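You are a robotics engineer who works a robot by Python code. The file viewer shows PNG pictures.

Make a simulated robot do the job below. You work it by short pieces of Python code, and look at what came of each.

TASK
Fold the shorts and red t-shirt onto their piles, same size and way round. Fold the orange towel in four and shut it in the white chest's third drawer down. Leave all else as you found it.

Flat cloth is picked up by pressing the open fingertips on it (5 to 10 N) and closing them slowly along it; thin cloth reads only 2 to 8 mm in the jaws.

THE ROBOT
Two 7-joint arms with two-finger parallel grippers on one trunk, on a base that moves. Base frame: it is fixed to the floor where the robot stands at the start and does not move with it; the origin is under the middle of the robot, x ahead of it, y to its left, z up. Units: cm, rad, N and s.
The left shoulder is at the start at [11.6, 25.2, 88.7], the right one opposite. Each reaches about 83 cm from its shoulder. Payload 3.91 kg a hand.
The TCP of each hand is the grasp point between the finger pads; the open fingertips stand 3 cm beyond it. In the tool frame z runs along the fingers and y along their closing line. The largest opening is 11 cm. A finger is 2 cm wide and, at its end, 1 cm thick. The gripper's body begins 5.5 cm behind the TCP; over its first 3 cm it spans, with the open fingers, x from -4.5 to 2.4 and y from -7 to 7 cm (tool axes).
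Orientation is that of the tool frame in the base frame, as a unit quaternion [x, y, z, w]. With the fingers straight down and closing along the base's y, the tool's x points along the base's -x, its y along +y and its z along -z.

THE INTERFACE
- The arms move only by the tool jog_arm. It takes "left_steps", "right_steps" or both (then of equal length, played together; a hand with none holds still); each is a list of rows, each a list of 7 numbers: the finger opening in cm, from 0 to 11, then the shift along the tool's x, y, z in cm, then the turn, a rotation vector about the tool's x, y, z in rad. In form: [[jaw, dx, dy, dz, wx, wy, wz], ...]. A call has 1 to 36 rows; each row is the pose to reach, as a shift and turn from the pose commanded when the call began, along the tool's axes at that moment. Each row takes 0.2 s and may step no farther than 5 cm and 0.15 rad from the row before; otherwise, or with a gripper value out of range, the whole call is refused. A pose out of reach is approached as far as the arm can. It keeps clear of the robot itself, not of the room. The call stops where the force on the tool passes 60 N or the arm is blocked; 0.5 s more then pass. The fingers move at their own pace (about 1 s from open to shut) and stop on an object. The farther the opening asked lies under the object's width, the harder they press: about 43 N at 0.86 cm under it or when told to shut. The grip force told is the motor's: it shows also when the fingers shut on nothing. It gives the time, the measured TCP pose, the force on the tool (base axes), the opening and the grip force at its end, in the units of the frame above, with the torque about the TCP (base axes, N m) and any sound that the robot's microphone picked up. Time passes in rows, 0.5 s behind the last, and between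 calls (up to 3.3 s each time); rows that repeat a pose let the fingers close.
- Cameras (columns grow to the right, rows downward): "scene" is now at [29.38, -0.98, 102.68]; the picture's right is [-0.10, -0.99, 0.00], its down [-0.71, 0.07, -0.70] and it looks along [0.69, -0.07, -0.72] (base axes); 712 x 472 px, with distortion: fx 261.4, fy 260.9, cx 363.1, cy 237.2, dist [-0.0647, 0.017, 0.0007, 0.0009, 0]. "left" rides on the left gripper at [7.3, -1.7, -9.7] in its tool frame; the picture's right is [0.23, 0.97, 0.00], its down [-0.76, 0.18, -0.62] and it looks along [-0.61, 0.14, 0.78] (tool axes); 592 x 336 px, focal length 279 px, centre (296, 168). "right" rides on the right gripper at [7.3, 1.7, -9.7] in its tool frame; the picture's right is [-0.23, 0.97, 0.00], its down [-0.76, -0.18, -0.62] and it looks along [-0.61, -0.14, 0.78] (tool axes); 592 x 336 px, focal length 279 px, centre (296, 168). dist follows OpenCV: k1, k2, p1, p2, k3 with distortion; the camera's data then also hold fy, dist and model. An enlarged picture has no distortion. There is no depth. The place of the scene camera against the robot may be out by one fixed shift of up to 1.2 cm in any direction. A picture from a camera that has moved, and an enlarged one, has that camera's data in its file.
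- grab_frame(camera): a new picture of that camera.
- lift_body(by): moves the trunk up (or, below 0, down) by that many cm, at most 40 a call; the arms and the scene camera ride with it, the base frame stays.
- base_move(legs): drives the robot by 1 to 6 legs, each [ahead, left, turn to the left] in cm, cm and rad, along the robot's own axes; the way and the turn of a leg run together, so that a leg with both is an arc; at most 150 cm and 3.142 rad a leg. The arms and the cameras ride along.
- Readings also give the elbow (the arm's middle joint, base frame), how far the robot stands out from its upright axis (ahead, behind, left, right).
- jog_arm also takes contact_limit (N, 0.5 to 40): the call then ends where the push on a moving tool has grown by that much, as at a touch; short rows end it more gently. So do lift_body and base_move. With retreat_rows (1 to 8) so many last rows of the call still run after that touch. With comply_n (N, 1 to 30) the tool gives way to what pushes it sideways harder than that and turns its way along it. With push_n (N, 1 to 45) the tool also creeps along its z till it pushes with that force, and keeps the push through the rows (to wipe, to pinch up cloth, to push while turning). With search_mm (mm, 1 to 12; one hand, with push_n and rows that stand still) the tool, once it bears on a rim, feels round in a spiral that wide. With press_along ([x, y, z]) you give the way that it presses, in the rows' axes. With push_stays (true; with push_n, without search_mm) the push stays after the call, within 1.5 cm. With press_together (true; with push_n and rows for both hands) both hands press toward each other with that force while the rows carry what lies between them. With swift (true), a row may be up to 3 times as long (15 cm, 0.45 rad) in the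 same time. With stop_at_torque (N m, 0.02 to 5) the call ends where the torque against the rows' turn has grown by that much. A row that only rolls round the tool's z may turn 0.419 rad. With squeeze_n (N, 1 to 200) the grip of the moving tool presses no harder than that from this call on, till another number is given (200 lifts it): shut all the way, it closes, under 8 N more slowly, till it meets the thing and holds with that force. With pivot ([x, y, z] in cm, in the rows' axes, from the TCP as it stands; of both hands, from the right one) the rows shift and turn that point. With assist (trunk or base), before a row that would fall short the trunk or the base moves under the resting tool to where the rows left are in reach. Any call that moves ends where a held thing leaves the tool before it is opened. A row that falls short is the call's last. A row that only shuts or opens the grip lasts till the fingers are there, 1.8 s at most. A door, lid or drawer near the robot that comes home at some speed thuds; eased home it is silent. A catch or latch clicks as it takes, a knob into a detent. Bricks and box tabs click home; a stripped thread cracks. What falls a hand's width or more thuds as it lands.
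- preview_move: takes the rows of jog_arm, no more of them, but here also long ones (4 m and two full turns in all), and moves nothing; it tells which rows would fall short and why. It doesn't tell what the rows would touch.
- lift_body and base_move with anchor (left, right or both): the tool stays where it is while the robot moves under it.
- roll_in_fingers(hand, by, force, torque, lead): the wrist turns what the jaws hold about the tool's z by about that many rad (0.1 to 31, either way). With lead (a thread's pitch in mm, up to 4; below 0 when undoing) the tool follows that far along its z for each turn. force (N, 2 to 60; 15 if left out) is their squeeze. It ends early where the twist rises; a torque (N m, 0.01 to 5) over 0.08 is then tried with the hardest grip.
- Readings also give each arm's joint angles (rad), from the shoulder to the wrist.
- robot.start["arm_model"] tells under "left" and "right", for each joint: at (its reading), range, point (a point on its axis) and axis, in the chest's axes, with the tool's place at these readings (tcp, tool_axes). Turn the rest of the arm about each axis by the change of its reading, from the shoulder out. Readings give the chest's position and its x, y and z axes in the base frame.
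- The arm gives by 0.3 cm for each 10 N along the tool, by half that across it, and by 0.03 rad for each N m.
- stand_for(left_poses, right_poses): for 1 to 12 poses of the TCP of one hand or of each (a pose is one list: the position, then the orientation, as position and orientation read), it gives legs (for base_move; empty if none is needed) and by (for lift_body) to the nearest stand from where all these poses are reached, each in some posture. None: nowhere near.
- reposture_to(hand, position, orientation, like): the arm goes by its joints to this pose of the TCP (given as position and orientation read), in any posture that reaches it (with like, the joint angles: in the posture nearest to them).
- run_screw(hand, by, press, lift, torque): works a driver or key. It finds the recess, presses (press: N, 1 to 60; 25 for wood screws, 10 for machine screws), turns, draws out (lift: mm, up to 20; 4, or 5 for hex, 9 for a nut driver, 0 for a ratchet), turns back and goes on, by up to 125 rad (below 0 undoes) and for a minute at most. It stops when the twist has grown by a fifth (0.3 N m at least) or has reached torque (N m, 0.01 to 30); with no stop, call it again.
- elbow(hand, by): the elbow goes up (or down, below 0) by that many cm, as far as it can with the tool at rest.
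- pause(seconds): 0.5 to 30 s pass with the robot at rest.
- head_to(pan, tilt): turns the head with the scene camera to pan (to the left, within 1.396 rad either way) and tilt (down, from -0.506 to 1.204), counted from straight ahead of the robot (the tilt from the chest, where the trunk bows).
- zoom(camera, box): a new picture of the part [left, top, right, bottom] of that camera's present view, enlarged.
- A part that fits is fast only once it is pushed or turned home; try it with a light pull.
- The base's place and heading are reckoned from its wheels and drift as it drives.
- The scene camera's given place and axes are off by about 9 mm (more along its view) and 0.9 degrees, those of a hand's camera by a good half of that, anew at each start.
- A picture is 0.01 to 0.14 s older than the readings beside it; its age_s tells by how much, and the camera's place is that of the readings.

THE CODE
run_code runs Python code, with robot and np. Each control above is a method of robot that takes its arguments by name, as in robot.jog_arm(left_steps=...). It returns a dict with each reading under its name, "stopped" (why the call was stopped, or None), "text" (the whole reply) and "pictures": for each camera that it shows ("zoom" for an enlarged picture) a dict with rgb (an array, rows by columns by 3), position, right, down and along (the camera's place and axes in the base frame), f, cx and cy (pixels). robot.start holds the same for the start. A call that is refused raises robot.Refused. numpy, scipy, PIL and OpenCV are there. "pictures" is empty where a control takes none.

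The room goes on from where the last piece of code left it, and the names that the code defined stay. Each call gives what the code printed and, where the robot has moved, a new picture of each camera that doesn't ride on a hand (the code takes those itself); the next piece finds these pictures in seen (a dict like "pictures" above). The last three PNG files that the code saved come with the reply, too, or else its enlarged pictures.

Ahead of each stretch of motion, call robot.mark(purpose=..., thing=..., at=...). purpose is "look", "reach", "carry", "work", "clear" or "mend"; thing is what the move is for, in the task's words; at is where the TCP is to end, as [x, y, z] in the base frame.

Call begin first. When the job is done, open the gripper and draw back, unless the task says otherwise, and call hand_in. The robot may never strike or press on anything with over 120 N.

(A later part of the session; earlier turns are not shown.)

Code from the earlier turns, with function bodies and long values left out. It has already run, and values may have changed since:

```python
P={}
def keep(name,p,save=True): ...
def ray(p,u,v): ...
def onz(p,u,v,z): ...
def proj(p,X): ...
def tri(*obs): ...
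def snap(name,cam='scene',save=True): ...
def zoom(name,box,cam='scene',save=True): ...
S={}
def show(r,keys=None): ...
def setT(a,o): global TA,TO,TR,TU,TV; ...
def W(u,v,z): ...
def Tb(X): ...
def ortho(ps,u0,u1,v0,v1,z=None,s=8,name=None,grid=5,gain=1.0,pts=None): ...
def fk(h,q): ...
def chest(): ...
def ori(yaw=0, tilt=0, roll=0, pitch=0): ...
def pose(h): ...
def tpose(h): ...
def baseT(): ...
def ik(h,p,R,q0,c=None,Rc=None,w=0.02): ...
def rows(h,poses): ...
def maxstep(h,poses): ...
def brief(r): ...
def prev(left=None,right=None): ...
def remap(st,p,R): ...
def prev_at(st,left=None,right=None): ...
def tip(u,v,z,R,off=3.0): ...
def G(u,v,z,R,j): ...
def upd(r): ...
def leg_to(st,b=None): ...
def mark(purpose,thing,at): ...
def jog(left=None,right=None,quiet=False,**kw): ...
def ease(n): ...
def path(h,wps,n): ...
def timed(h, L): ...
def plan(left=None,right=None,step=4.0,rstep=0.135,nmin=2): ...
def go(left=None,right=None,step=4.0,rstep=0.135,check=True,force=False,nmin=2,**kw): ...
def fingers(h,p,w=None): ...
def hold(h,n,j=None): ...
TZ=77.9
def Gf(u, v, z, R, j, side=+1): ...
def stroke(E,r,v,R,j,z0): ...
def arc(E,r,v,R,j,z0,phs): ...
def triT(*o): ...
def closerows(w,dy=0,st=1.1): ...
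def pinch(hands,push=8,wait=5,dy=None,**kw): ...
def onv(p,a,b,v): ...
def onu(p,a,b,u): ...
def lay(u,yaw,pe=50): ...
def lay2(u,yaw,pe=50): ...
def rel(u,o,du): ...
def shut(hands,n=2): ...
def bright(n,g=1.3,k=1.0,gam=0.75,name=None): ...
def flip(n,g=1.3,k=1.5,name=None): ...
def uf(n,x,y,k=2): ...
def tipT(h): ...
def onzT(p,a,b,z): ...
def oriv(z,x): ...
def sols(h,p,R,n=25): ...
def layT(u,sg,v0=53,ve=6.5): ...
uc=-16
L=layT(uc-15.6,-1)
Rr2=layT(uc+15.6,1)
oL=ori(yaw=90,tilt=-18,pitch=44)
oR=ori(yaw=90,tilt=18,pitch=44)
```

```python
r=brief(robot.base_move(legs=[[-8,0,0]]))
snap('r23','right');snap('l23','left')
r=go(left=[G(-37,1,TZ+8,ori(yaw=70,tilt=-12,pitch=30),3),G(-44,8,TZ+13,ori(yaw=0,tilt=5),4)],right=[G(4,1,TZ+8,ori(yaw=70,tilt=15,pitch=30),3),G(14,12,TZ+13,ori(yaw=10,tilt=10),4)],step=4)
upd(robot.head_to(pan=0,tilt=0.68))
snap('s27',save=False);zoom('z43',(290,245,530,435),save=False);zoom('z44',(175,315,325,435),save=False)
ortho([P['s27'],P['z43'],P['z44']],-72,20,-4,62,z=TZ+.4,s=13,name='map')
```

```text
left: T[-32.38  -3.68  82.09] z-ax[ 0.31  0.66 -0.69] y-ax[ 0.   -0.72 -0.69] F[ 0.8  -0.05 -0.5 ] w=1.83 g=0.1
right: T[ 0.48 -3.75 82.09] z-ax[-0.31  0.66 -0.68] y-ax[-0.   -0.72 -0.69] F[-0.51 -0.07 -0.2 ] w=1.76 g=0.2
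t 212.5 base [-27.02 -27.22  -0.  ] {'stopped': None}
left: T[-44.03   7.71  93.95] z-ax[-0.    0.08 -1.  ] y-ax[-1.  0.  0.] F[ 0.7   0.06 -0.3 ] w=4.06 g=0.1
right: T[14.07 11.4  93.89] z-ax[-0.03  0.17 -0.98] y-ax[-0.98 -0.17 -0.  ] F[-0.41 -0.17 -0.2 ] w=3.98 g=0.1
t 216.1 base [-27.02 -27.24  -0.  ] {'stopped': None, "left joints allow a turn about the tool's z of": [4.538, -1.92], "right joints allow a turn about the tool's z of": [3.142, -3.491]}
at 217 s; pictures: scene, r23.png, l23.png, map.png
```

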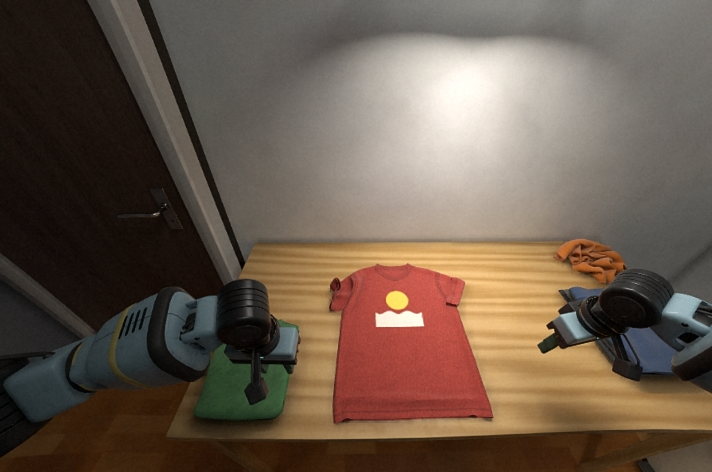

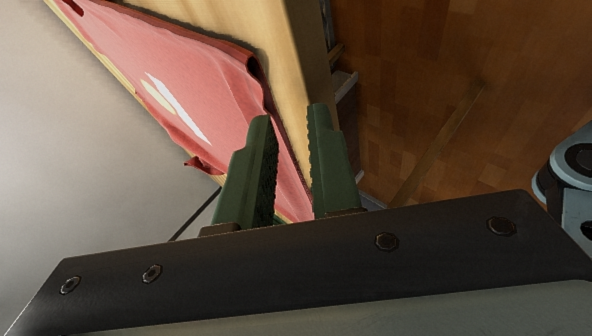

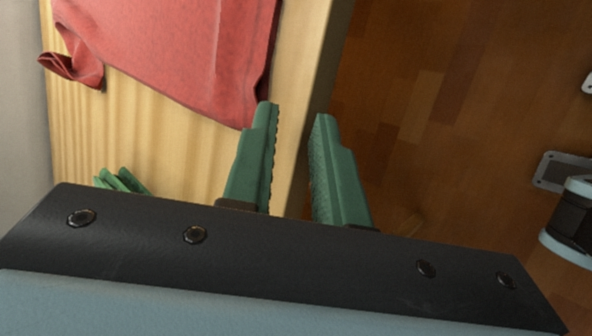

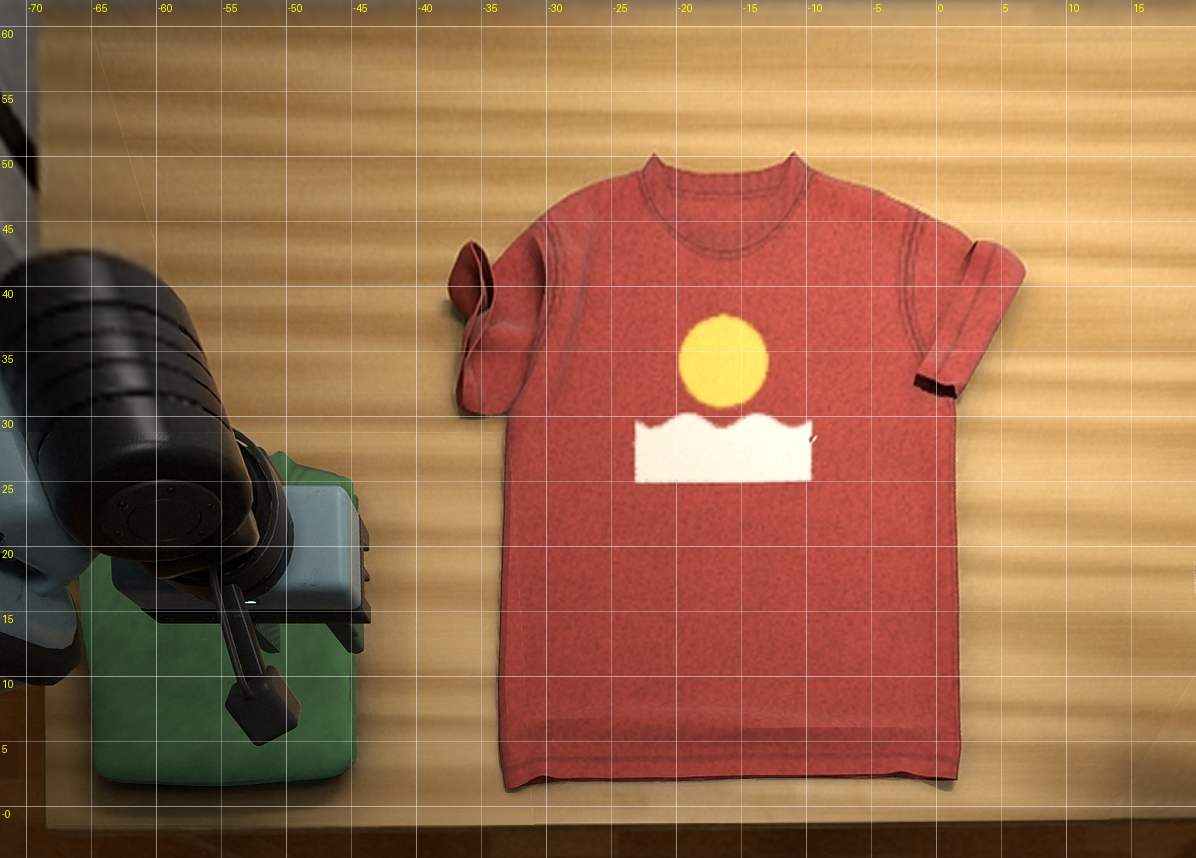

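```python
zg1,zg2,zg3=P['z_green'],P['z_green2'],P['z_green3']
print('collar L',triT((zg1,378,102),(zg2,397,30)),'collar R',triT((zg1,522,97),(zg2,522,46)))
print('shoulder R',triT((zg1,562,111),(zg2,560,76)),'front R',triT((zg1,420,366),(zg2,400,412)))
ortho([zg3],-70,-40,-3,30,z=80.3,s=24,name='a',grid=1,gain=1.5)
ortho([zg1],-70,-40,-3,30,z=80.3,s=24,name='b',grid=1,gain=1.5)
snap('l25','left')
```

```text
collar L (array([-59.8 ,  24.98,  81.1 ]), [0.1, 0.1]) collar R (array([-49.52,  25.72,  80.76]), [0.15, 0.15])
shoulder R (array([-45.02,  23.44,  81.59]), [0.03, 0.03]) front R (array([-43.44,   2.39,  82.19]), [0.06, 0.06])
at 217 s; pictures: a.png, b.png, l25.png
```

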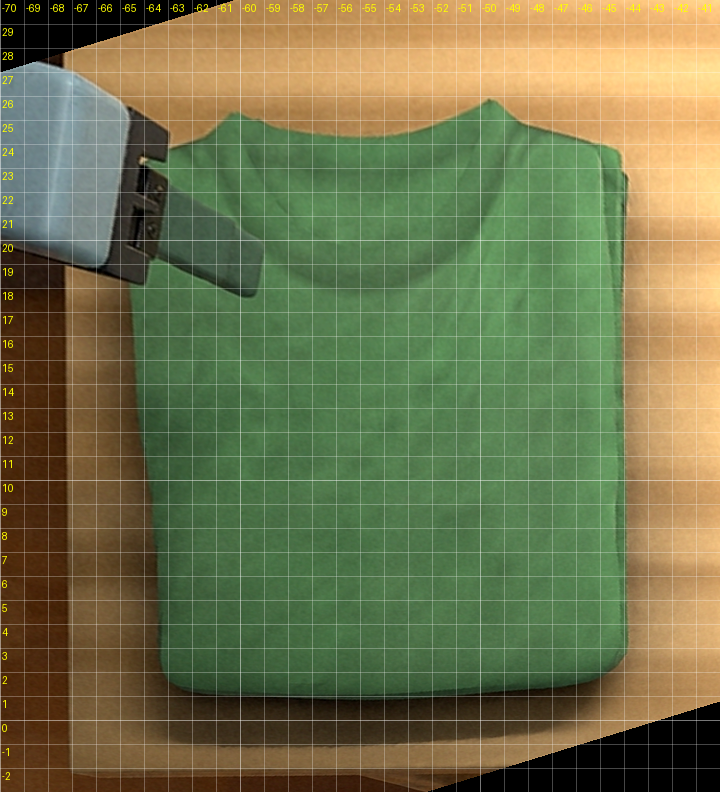

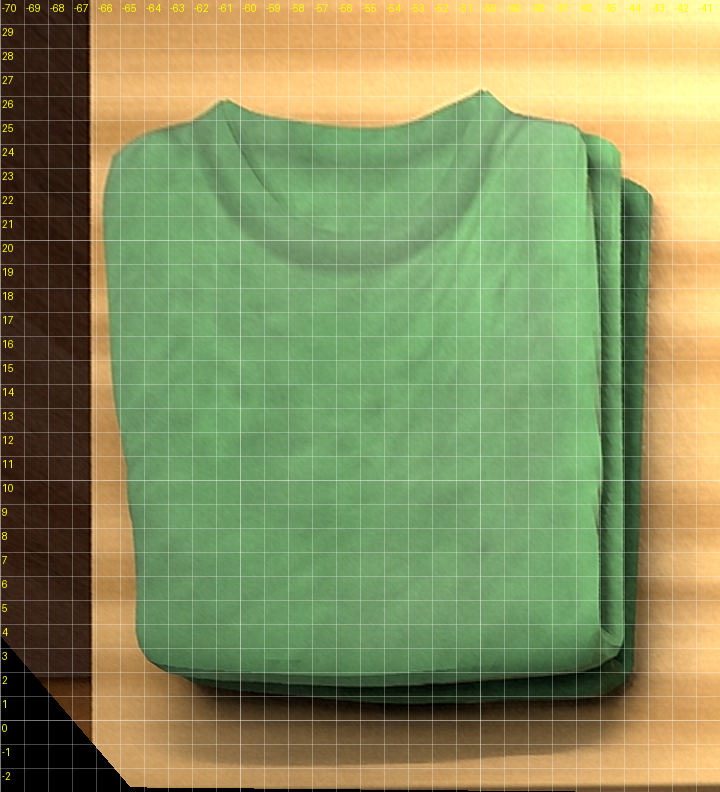

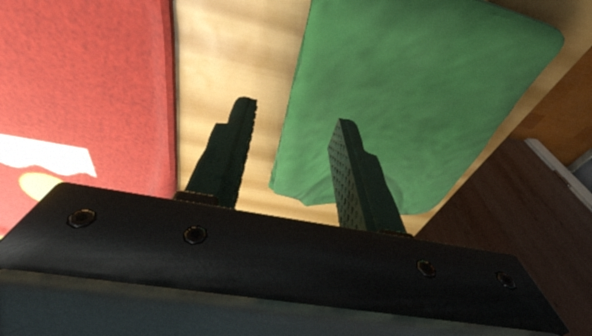

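```python
def side(s,u0,v,tilt,dv=0,w=4.0,H=14.5,re=36):
    o=lambda r:ori(tilt=tilt,roll=s*r)
    zc=np.sin(np.radians(abs(tilt)))*1.0
    x0=w/2
    return [G(u0-s*(x0+5.5),v+dv*.6,TZ+7+zc,o(6),0),G(u0-s*(x0+H-1),v+dv,TZ+H+zc,o(16),0),G(u0-s*(x0+9),v+dv,TZ+7.5+zc,o(25),0),G(u0-s*(x0+4),v+dv,TZ+4.0+zc,o(31),0),G(u0-s*(x0-0.2),v+dv*.5,TZ+1.7+zc,o(re),0)]
def sidetest(st,s,u0,tn=0,tf=25):
    out=[]
    for v,t in[(5,tn),(44.5,tf)]:
        o=ori(tilt=t);w=side(s,u0,v,t)
        out.append([G(u0,v,TZ+12,o,4),G(u0,v,TZ+.5,o,4)]+w+[(w[-1][0]+[s*4,0,1],w[-1][1],2)])
    return prev_at(st,out[0],out[1])
import re
def short(t): return re.sub(r'; (no clear|another|the last pose|with assist|it does)[^)]*','',t).replace('\n',' | ')
for st in [(8,-21,32),(10,-22,38),(12,-22,45),(5,-24,30)]:
    print('R',st,short(sidetest((st[0],st[1],np.radians(st[2])),1,-6.5)))
for st in [(-15,-21,32),(-14,-22,38),(-12,-22,45),(-18,-22,38)]:
    print('L',st,short(sidetest((st[0],st[1],np.radians(st[2])),-1,-25.7)))
```

```text
R (8, -21, 32) every row is in reach
R (10, -22, 38) every row is in reach
R (12, -22, 45) left hand would fall short: row 8 (row 8: the arm would meet the robot's body; short by 0.9 cm and 0.0 rad)
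R (5, -24, 30) left hand would fall short: row 8 (row 8: the arm would meet the robot's body; short by 2.1 cm and 0.0 rad) | right hand would fall short: row 4 (row 4: the arm is stretched; short by 2.5 cm and 0.035 rad)
L (-15, -21, 32) right hand would fall short: row 7, 8 (row 7: the arm is stretched; short by 2.4 cm and 0.035 rad)
L (-14, -22, 38) right hand would fall short: row 7, 8 (row 7: the arm is stretched; short by 1.3 cm and 0.017 rad)
L (-12, -22, 45) right hand would fall short: row 8 (row 8: the arm is stretched; short by 3.6 cm and 0.0 rad)
L (-18, -22, 38) left hand would fall short: row 4 (row 4: the arm would meet the robot's body; short by 2.0 cm and 0.035 rad) | right hand would fall short: row 8 (row 8: the arm is stretched; short by 1.5 cm and 0.0 rad)
at 217 s; pictures: scene
```

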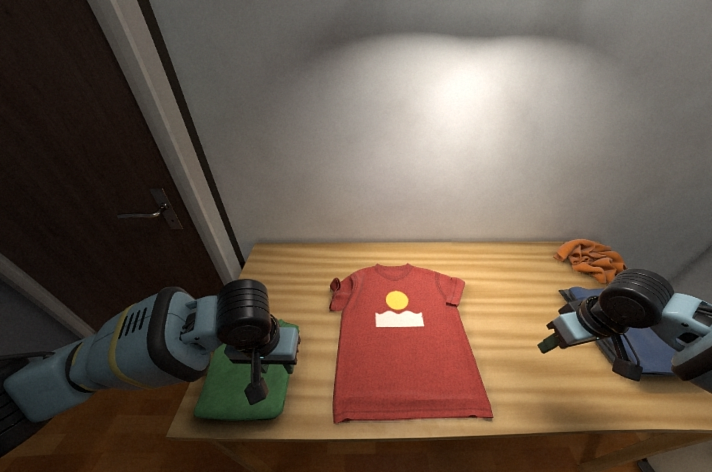

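```python
mark('reach','red t-shirt',(-6.5,5,TZ+3.5))
r=brief(robot.base_move(legs=[leg_to((9,-21.5,np.radians(35)))]))
upd(robot.head_to(pan=-0.2,tilt=0.66))
snap('s28',save=False)
ortho([P['s28']],-50,20,-4,62,z=TZ+.4,s=10,name='map')
Rn=ori();Rf=ori(tilt=25)
r=go(left=[G(-6.5,5.2,TZ+6,Rn,4)],right=[G(-6.5,43,TZ+6,Rf,4)])
snap('l26','left',False);snap('r26','right',False)
ortho([P['l26']],-20,6,-3,20,z=TZ+.4,s=24,name='a',grid=1);ortho([P['r26']],-24,10,36,56,z=TZ+.4,s=24,name='b',grid=1)
```

```text
left: T[-24.44  -2.64  93.92] z-ax[-0.05  0.07 -1.  ] y-ax[-0.82 -0.58  0.  ] F[ 0.14  0.59 -0.3 ] w=4.06 g=0.0
right: T[20.74 33.95 93.9 ] z-ax[-0.12  0.12 -0.98] y-ax[-0.7  -0.71 -0.  ] F[-0.22 -0.29  0.  ] w=3.98 g=0.1
t 221.1 base [  9.68 -21.23   0.62] {'stopped': None}
left: T[-6.52  5.21 86.89] z-ax[-0. -0. -1.] y-ax[-1. -0.  0.] F[ 0.11  0.19 -0.3 ] w=4.06 g=0.0
right: T[-6.52 41.77 86.69] z-ax[ 0.    0.42 -0.91] y-ax[-1. -0. -0.] F[-0.32 -0.38 -0.2 ] w=3.98 g=0.1
t 224.7 base [  9.7  -21.21   0.62] {'stopped': None, "left joints allow a turn about the tool's z of": [4.189, -2.618], "right joints allow a turn about the tool's z of": [2.443, -4.538]}
at 225 s; pictures: scene, map.png, a.png, b.png
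```

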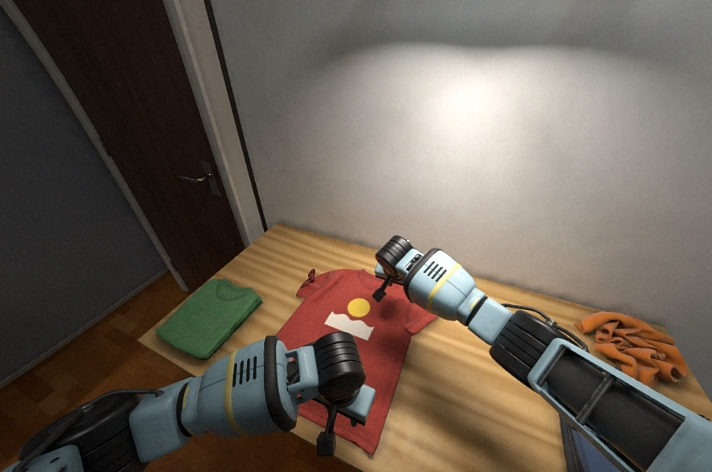

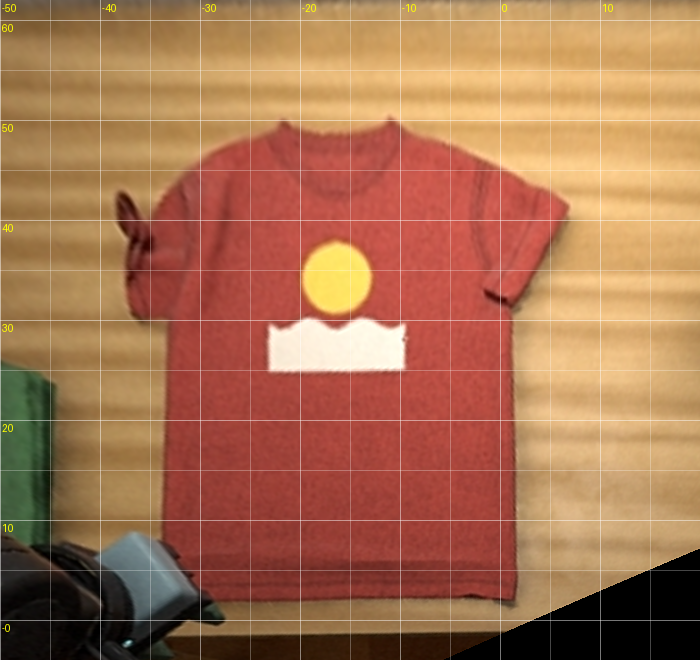

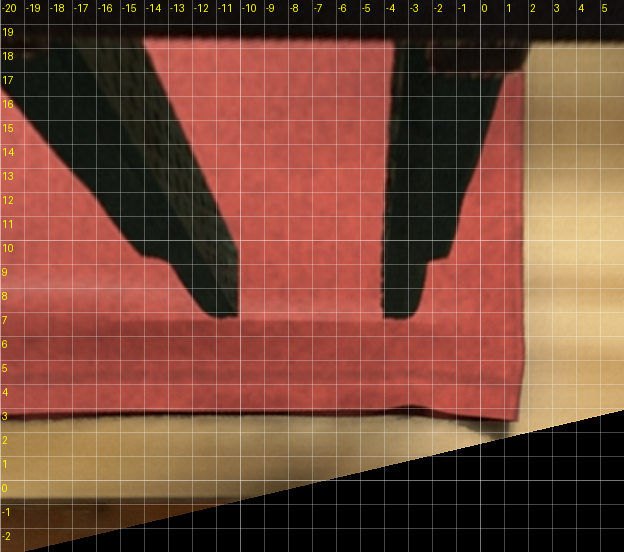

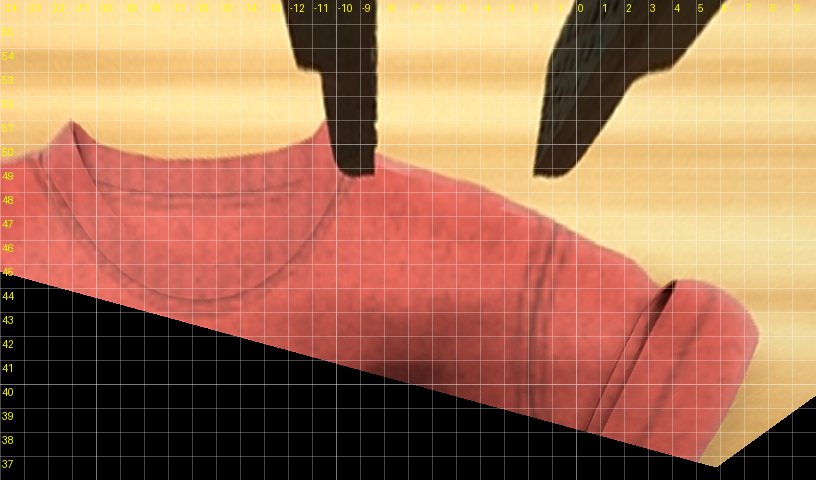

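```python
u0=-6.2
r=go(left=[G(u0,5.3,TZ+1.4,Rn,4)],right=[G(u0,45.0,TZ+1.7,Rf,4)],step=2)
pinch(['left','right'],push=7,wait=6,dy={'left':2.0,'right':2.0})
snap('l26','left');snap('r26','right')
```

```text
left: T[-6.13  5.26 82.28] z-ax[ 0.01  0.   -1.  ] y-ax[-1.    0.   -0.01] F[-0.08  0.41  0.1 ] w=4.06 g=0.0
right: T[-6.14 43.7  82.26] z-ax[ 0.    0.43 -0.9 ] y-ax[-1.  0. -0.] F[-0.31 -0.18 -0.1 ] w=3.98 g=0.0
t 225.7 base [  9.71 -21.21   0.62] {'stopped': None, "left joints allow a turn about the tool's z of": [4.189, -2.618], "right joints allow a turn about the tool's z of": [2.094, -4.363]}
left: T[-7.91  5.34 81.39] z-ax[ 0.01  0.   -1.  ] y-ax[-1.    0.01 -0.01] F[ 2.67 -0.57  7.  ] w=0.31 g=19.2
right: T[-8.16 44.4  81.05] z-ax[ 0.    0.42 -0.91] y-ax[-1.  0. -0.] F[1.52 0.21 6.7 ] w=0.35 g=13.1
t 228.2 base [  9.7  -21.21   0.62] {'stopped': None, "left joints allow a turn about the tool's z of": [4.014, -2.793], "right joints allow a turn about the tool's z of": [2.094, -4.189]}
at 229 s; pictures: scene, l26.png, r26.png
```

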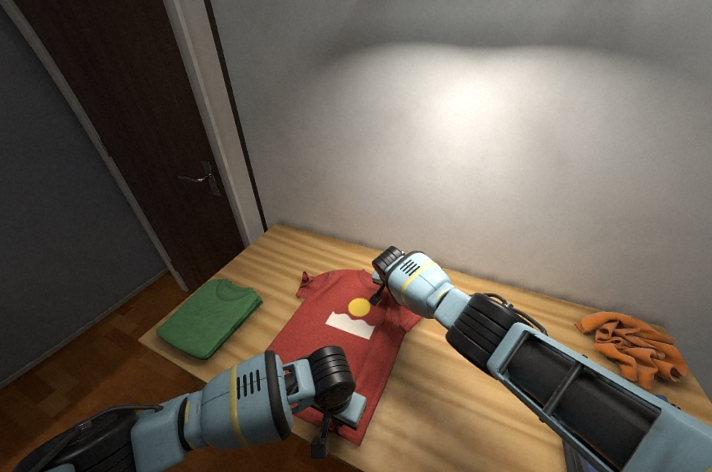

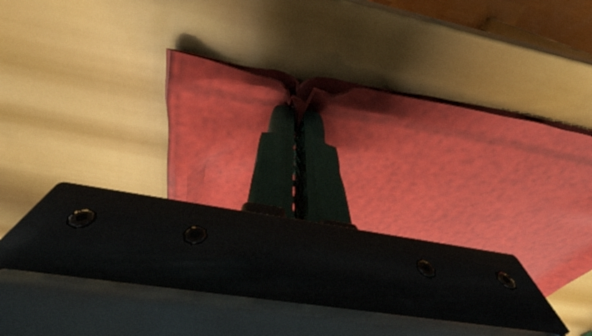

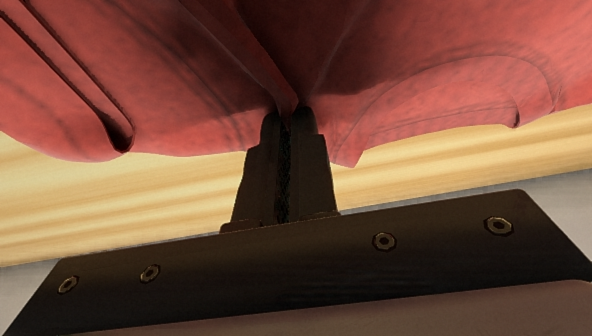

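```python
mark('work','red t-shirt',(u0-15.5,25,TZ+17))
vn,vf=tipT('left')[1],tipT('right')[1];print(vn,vf)
L=side(1,u0,vn,0,dv=-0.3);Rr2=side(1,u0,vf-0.3,25,dv=0.3)
r=go(left=L[:2],right=Rr2[:2],step=2.2)
snap('s29',save=False);zoom('z45',(270,250,450,450),save=False);bright('z45',k=1.4,g=1.1)
snap('l26','left');snap('r26','right')
```

```text
5.347621637634514 45.673845871826806
PREVIEW: right hand would fall short: row 11 (row 11: the arm is stretched; short by 1.2 cm and 0.017 rad; the last pose is in reach with the trunk moved by -10.0 cm; with assist the robot looks for a place from which the rows are in reach)
at 229 s; pictures: scene, z45.png, l26.png, r26.png
```

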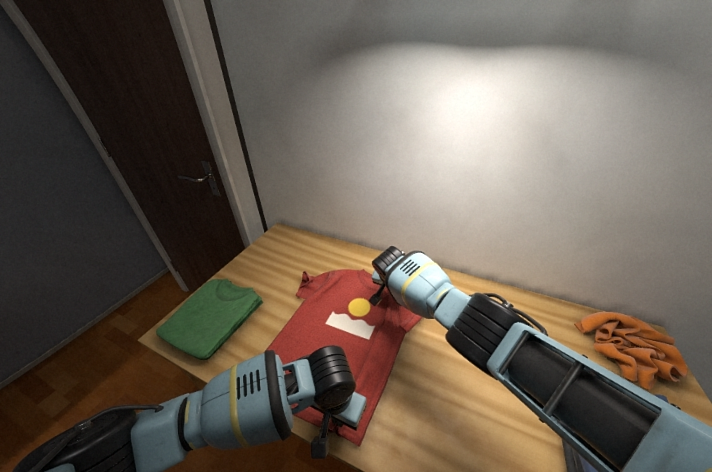

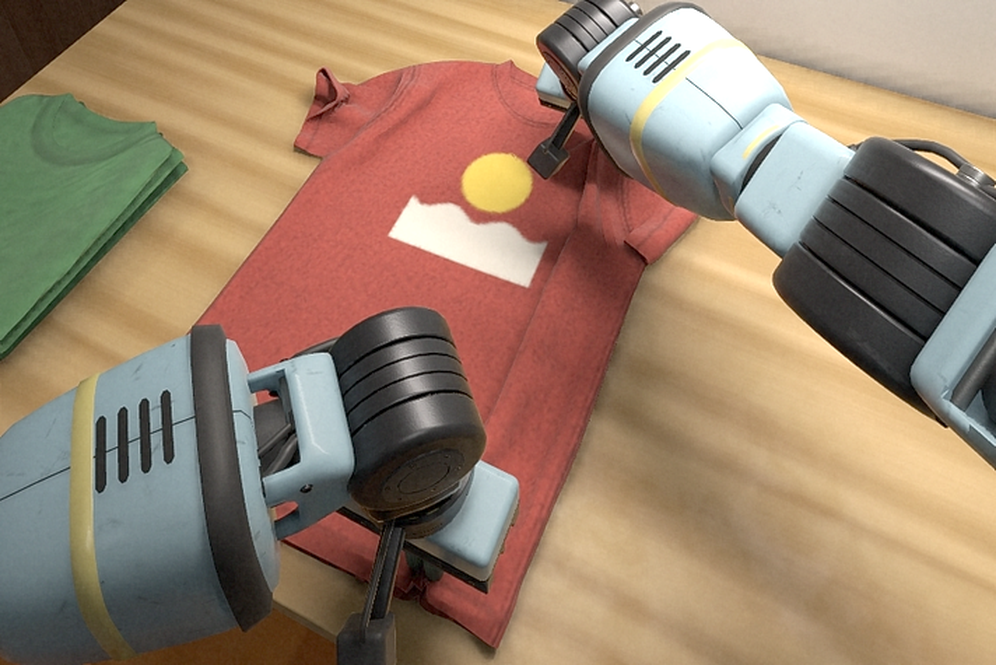

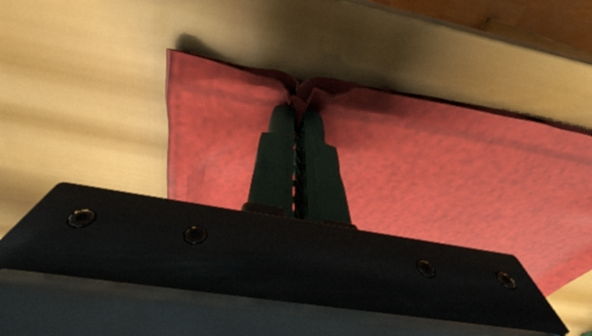

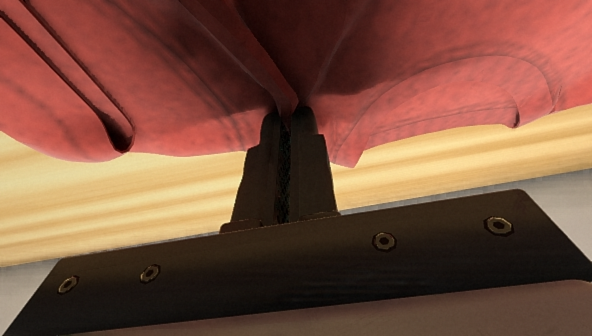

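```python
Rr2[1]=G(u0-15.3,vf,TZ+15,ori(tilt=31,roll=24),0);Rr2[2]=G(u0-11,vf,TZ+8,ori(tilt=28,roll=28),0)
r=go(left=L[:2],right=Rr2[:2],step=2.2)
snap('s29',save=False);zoom('z45',(270,250,450,450),save=False);bright('z45',k=1.4,g=1.1)
snap('l26','left');snap('r26','right')
```

```text
left: T[-21.     4.99  95.1 ] z-ax[-0.28 -0.   -0.96] y-ax[-0.96 -0.    0.28] F[ 0.84  0.65 -0.4 ] w=0.31 g=18.2
right: T[-20.44  44.17  94.99] z-ax[-0.35  0.51 -0.78] y-ax[-0.91 -0.    0.41] F[-0.02 -0.4  -0.5 ] w=0.35 g=13.1
t 231.5 base [  9.7  -21.22   0.62] {'stopped': None, "left joints allow a turn about the tool's z of": [4.014, -2.269], "right joints allow a turn about the tool's z of": [2.094, -4.538]}
at 232 s; pictures: scene, z45.png, l26.png, r26.png
```

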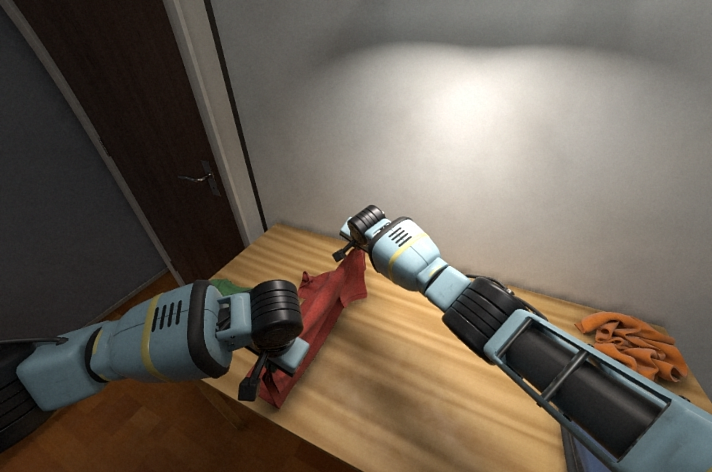

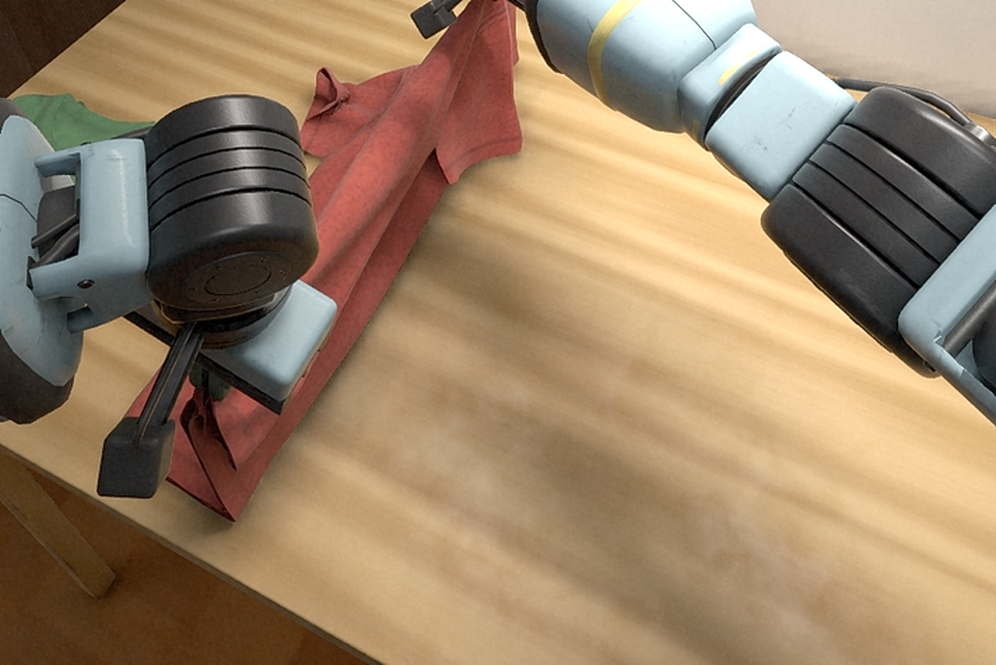

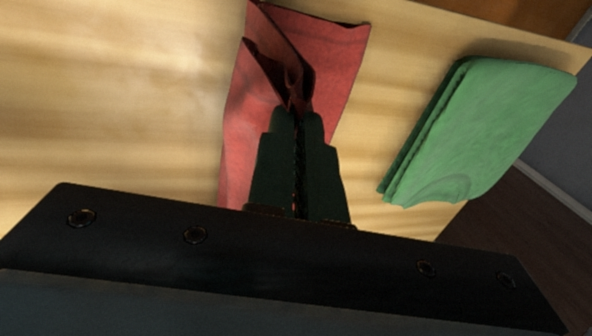

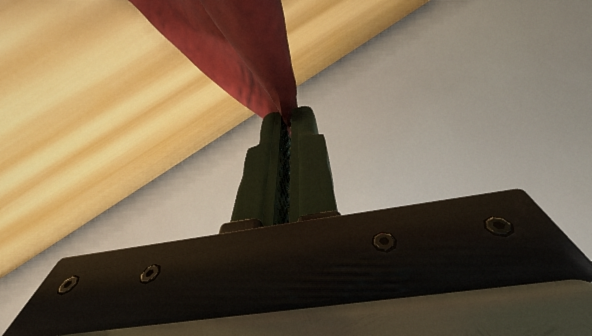

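```python
zoom('z46',(315,245,395,325),save=False);bright('z46',k=1.3,g=1.1)
zoom('z47',(215,0,385,130),'left',save=False);bright('z47',k=1.6,g=1.3)
print('strip corner',triT((P['l26'],243,38),(P['z45'],235/1.4,468/1.4)),'panel foot',triT((P['l26'],250,0),(P['z45'],234/1.4,521/1.4)))
print('sleeve tip if on table',Tb(onz(P['z45'],521/1.4,150/1.4,TZ+.3)),onv(P['z45'],521/1.4,150/1.4,42),onv(P['z45'],452/1.4,184/1.4,30))
```

```text
strip corner (array([-19.51,   2.24,  86.78]), [0.2, 0.2]) panel foot (array([-21.41,   1.7 ,  77.25]), [0.29, 0.29])
sleeve tip if on table [-15.56  38.8   78.2 ] [-16.88  42.    73.94] [-18.62  30.    81.82]
at 232 s; pictures: z46.png, z47.png
```

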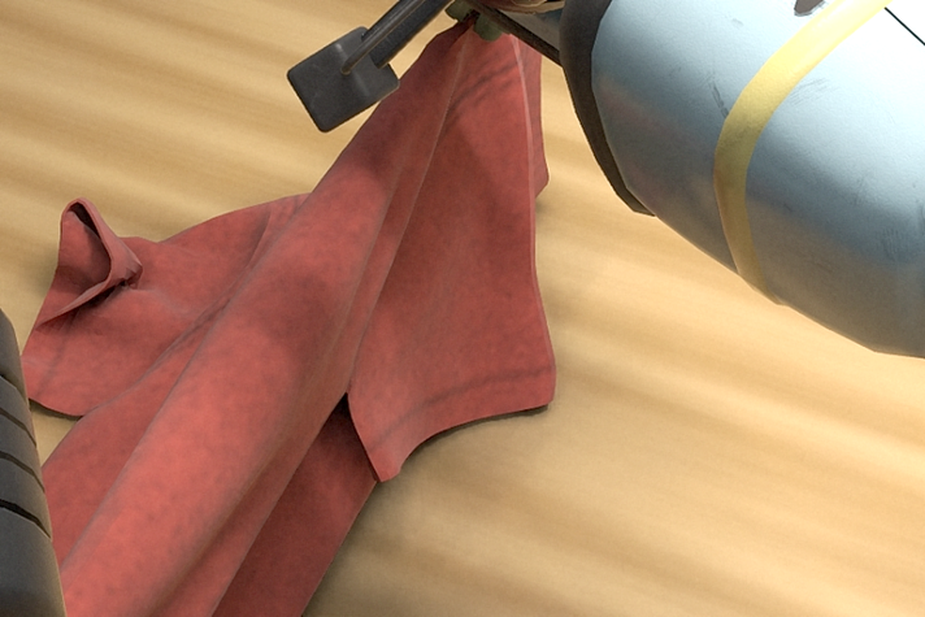

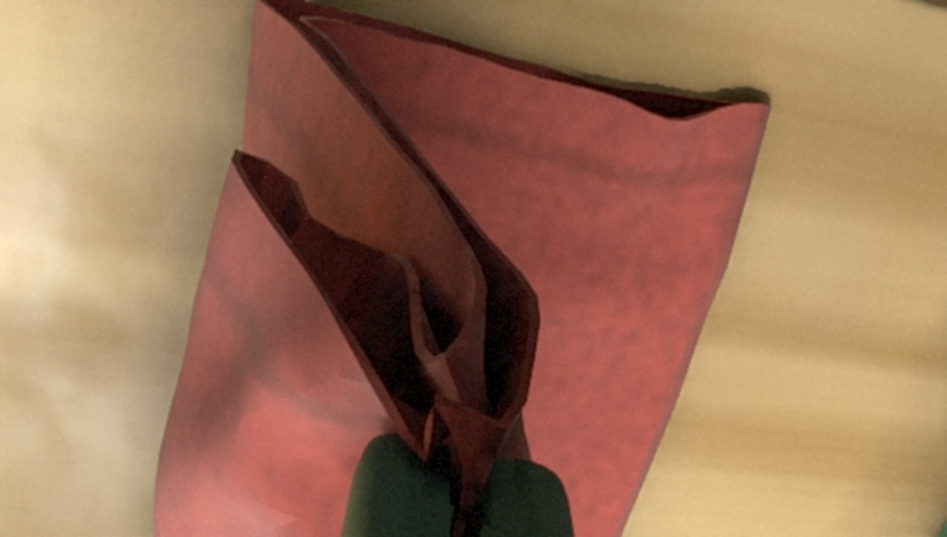

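```python
def ret(s,u0,v,tilts,pts):
    out=[]
    for (x,h,ro),t in zip(pts,tilts):
        out.append(G(u0-s*x,v,TZ+h+np.sin(np.radians(abs(t))),ori(tilt=t,roll=s*ro),0))
    return out
pts=[(15.3,18,28),(12,13.3,32),(7,8.2,35),(2.5,4.3,36),(-0.5,1.7,36)]
L=ret(1,u0,vn-0.4,[0]*5,pts);Rr2=ret(1,u0,vf+0.2,[31,29,27,25,25],pts)
r=go(left=L[:1],right=Rr2[:1],step=1.5)
zoom('z46',(315,245,395,325),save=False);bright('z46',k=1.1,g=1.1)
mark('work','red t-shirt',(u0,25,TZ+4))
r=go(left=L[1:],right=Rr2[1:],step=2.0)
snap('l26','left');snap('r26','right')
```

```text
left: T[-20.11   4.89  98.55] z-ax[-0.47  0.   -0.88] y-ax[-0.88 -0.    0.47] F[ 0.26  0.89 -0.4 ] w=0.31 g=18.4
right: T[-20.25  44.3   98.61] z-ax[-0.4   0.51 -0.76] y-ax[-0.89 -0.    0.46] F[-0.32 -0.28 -0.5 ] w=0.35 g=12.8
t 233.7 base [  9.71 -21.22   0.62] {'stopped': None, "left joints allow a turn about the tool's z of": [4.189, -2.094], "right joints allow a turn about the tool's z of": [2.094, -4.712]}
left: T[-3.94  4.89 82.03] z-ax[-0.59 -0.   -0.81] y-ax[-0.81  0.    0.59] F[ 0.85  0.75 -0.1 ] w=0.31 g=18.1
right: T[-4.25 44.59 82.18] z-ax[-0.53  0.43 -0.73] y-ax[-0.81  0.    0.59] F[-0.32 -0.38 -0.4 ] w=0.31 g=13.1
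t 237.8 base [  9.71 -21.21   0.62] {'stopped': None, "left joints allow a turn about the tool's z of": [1.047, -1.92], "right joints allow a turn about the tool's z of": [2.618, -6.283]}
at 238 s; pictures: scene, z46.png, l26.png, r26.png
```

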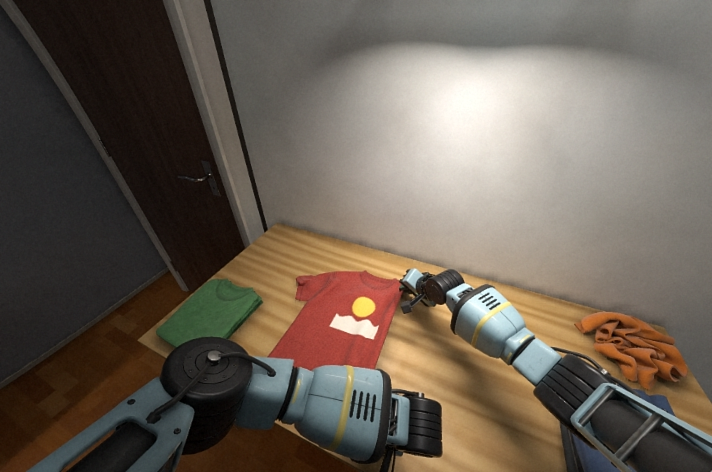

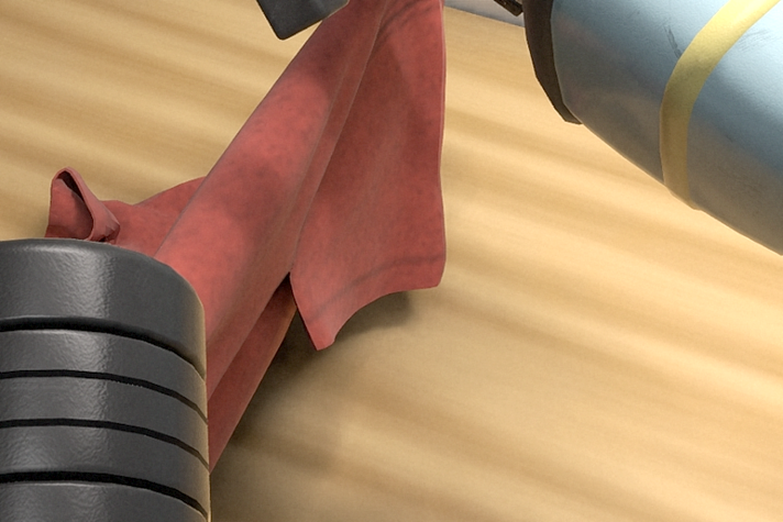

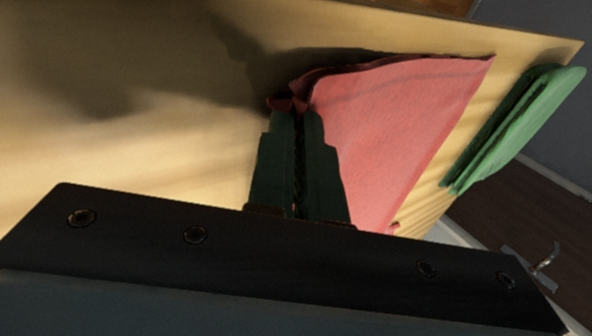

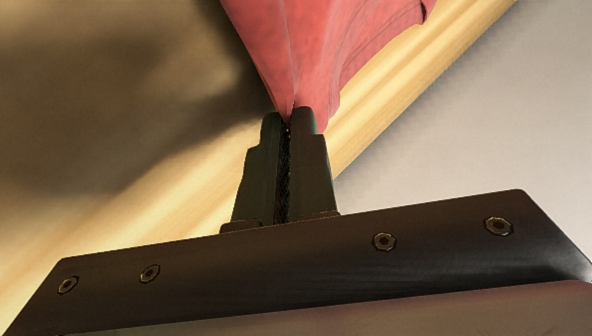

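```python
def release_side(s,out=3.0,up=9):
    W_={}
    for h in['left','right']:
        p,R=tpose(h);t=tipT(h)
        W_[h]=(t,R)
    a={h:[G(t[0]+s*0.2,t[1],t[2]+0.2,R,1.6)]*2 for h,(t,R) in W_.items()}
    jog(**a,quiet=True)
    return W_
mark('clear','red t-shirt',(u0+3,25,TZ+12))
Wd=release_side(1)
tl,Rl=Wd['left'];tr,Rr_=Wd['right']
r=go(left=[G(tl[0]+2.6,tl[1],tl[2]+0.5,ori(roll=30),1.8),G(tl[0]+4.5,tl[1],tl[2]+3,ori(roll=18),2),G(tl[0]+1,tl[1]+1,TZ+12,ori(roll=0),4)],
     right=[G(tr[0]+3,tr[1],tr[2]+0.5,ori(tilt=25,roll=33),1.8),G(tr[0]+5.5,tr[1],tr[2]+3,ori(tilt=25,roll=25),2),G(tr[0]+6,tr[1]-3,TZ+12,ori(tilt=28),4)],step=2.5)
snap('s30',save=False);zoom('z48',(250,255,450,460),save=False)
ortho([P['s30'],P['z48']],-45,10,-4,56,z=TZ+.6,s=14,name='map',gain=1.2)
```

```text
left: T[-4.83  5.89 92.98] z-ax[ 0.01 -0.   -1.  ] y-ax[-1.    0.   -0.01] F[ 0.64  0.66 -0.6 ] w=4.02 g=0.0
right: T[ 0.23 41.5  92.54] z-ax[-0.    0.47 -0.88] y-ax[-1. -0.  0.] F[-0.19  0.11 -0.3 ] w=4.02 g=0.2
t 240.8 base [  9.7  -21.22   0.62] {'stopped': None, "left joints allow a turn about the tool's z of": [4.189, -2.269], "right joints allow a turn about the tool's z of": [2.618, -4.712]}
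at 241 s; pictures: scene, map.png
```

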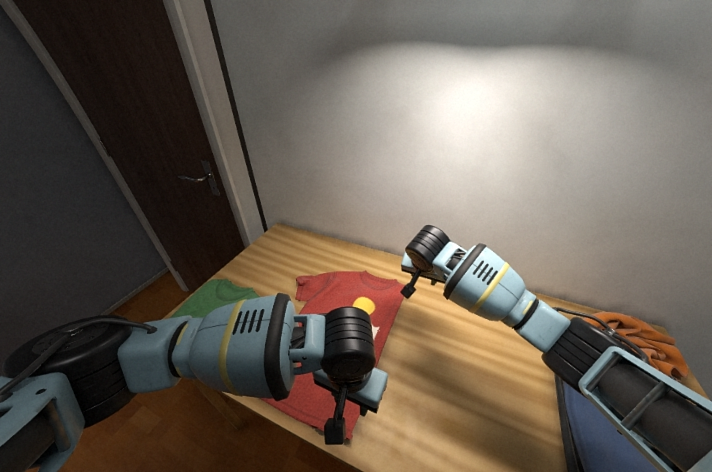

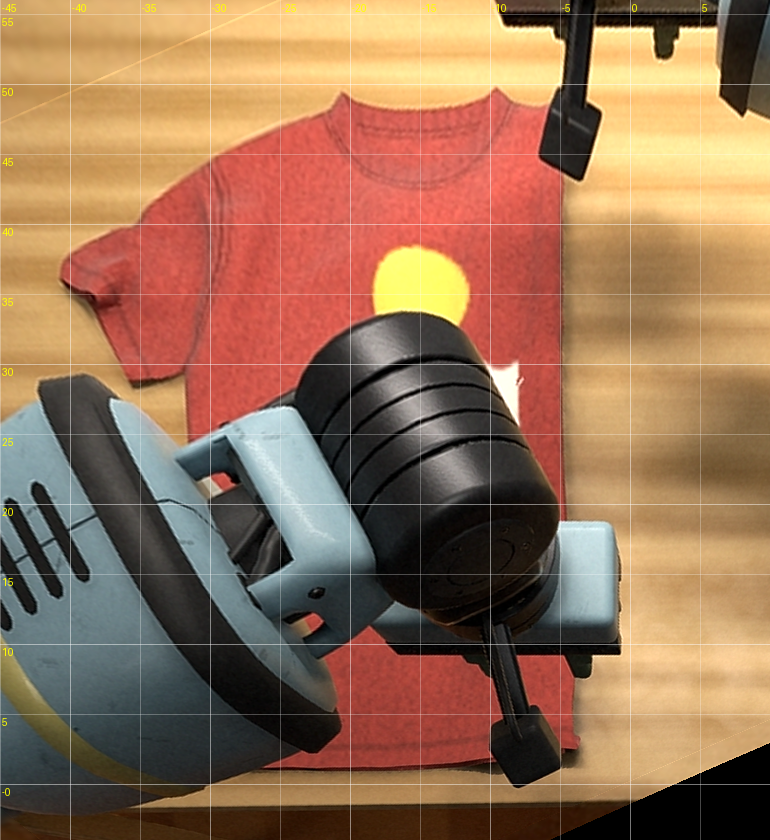

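```python
def sidetest2(st,s,un,uf,vn,vf,tf,pts):
    out=[]
    for u0,v,t in[(un,vn,0),(uf,vf,tf)]:
        o=ori(tilt=t);w=ret(s,u0,v,[t]*len(pts),pts)
        out.append([G(u0,v,TZ+12,o,4),G(u0,v,TZ+.5,o,4)]+w+[(w[-1][0]+[s*3,0,1],w[-1][1],2)])
    return short(prev_at(st,out[0],out[1]))
pts2=[(15.3,17,26),(12,13.0,30),(7.5,8.0,33),(3.5,4.2,35),(1.2,1.7,35)]
for st in [(-14,-21,36),(-16,-21,34),(-15,-20,38),(-17,-20,30)]:
    print(st,sidetest2((st[0],st[1],np.radians(st[2])),-1,-23.4,-24.2,4.8,44.5,32,pts2))
```

```text
(-14, -21, 36) right hand would fall short: row 8 (row 8: the arm is stretched; short by 1.4 cm and 0.0 rad)
(-16, -21, 34) right hand would fall short: row 8 (row 8: the arm is stretched; short by 0.3 cm and 0.0 rad)
(-15, -20, 38) every row is in reach
(-17, -20, 30) right hand would fall short: row 8 (row 8: the arm is stretched; short by 0.9 cm and 0.0 rad)
at 241 s; pictures: scene
```

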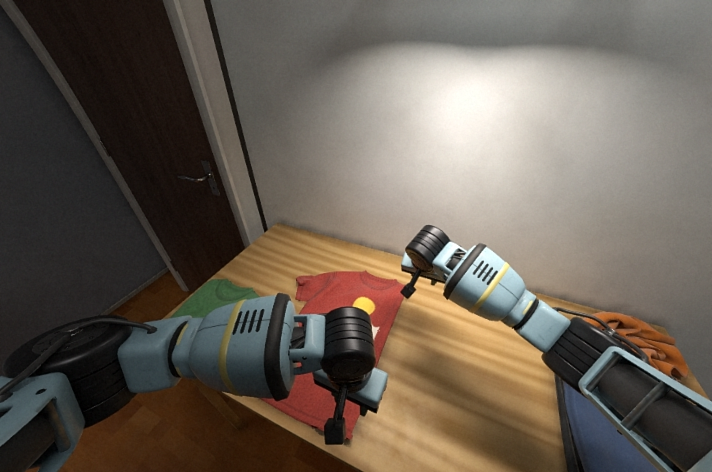

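```python
mark('reach','red t-shirt',(-23.4,4.8,TZ+3.5))
r=brief(robot.base_move(legs=[leg_to((-15.5,-20,np.radians(37)))]))
Rf=ori(tilt=28)
r=go(left=[G(-23.6,4.8,TZ+6,Rn,4)],right=[G(-24.0,42.5,TZ+6,Rf,4)])
snap('l27','left',False);snap('r27','right',False);snap('s31',save=False)
ortho([P['l27']],-36,0,-3,20,z=TZ+.5,s=24,name='a',grid=1);ortho([P['r27']],-40,0,36,56,z=TZ+.5,s=24,name='b',grid=1)
ortho([P['s31']],-45,10,-4,56,z=TZ+.6,s=14,name='map',gain=1.2)
```

```text
left: T[-30.58   6.79  92.95] z-ax[ 0. -0. -1.] y-ax[-1.   -0.03 -0.  ] F[ 0.14  0.59 -0.2 ] w=4.02 g=0.1
right: T[-26.77  42.59  92.54] z-ax[-0.02  0.46 -0.89] y-ax[-1.   -0.04  0.  ] F[-0.19  0.11 -0.1 ] w=4.02 g=0.1
t 243.6 base [-14.82 -19.78   0.65] {'stopped': None}
left: T[-23.63   4.81  86.89] z-ax[ 0. -0. -1.] y-ax[-1.   -0.01 -0.  ] F[-0.07  0.51  0.  ] w=4.02 g=0.0
right: T[-24.01  41.05  86.59] z-ax[ 0.    0.47 -0.88] y-ax[-1.  0. -0.] F[-0.11 -0.09  0.2 ] w=4.02 g=0.1
t 244.7 base [-14.83 -19.78   0.65] {'stopped': None, "left joints allow a turn about the tool's z of": [4.363, -2.443], "right joints allow a turn about the tool's z of": [2.443, -4.887]}
at 245 s; pictures: scene, a.png, b.png, map.png
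```

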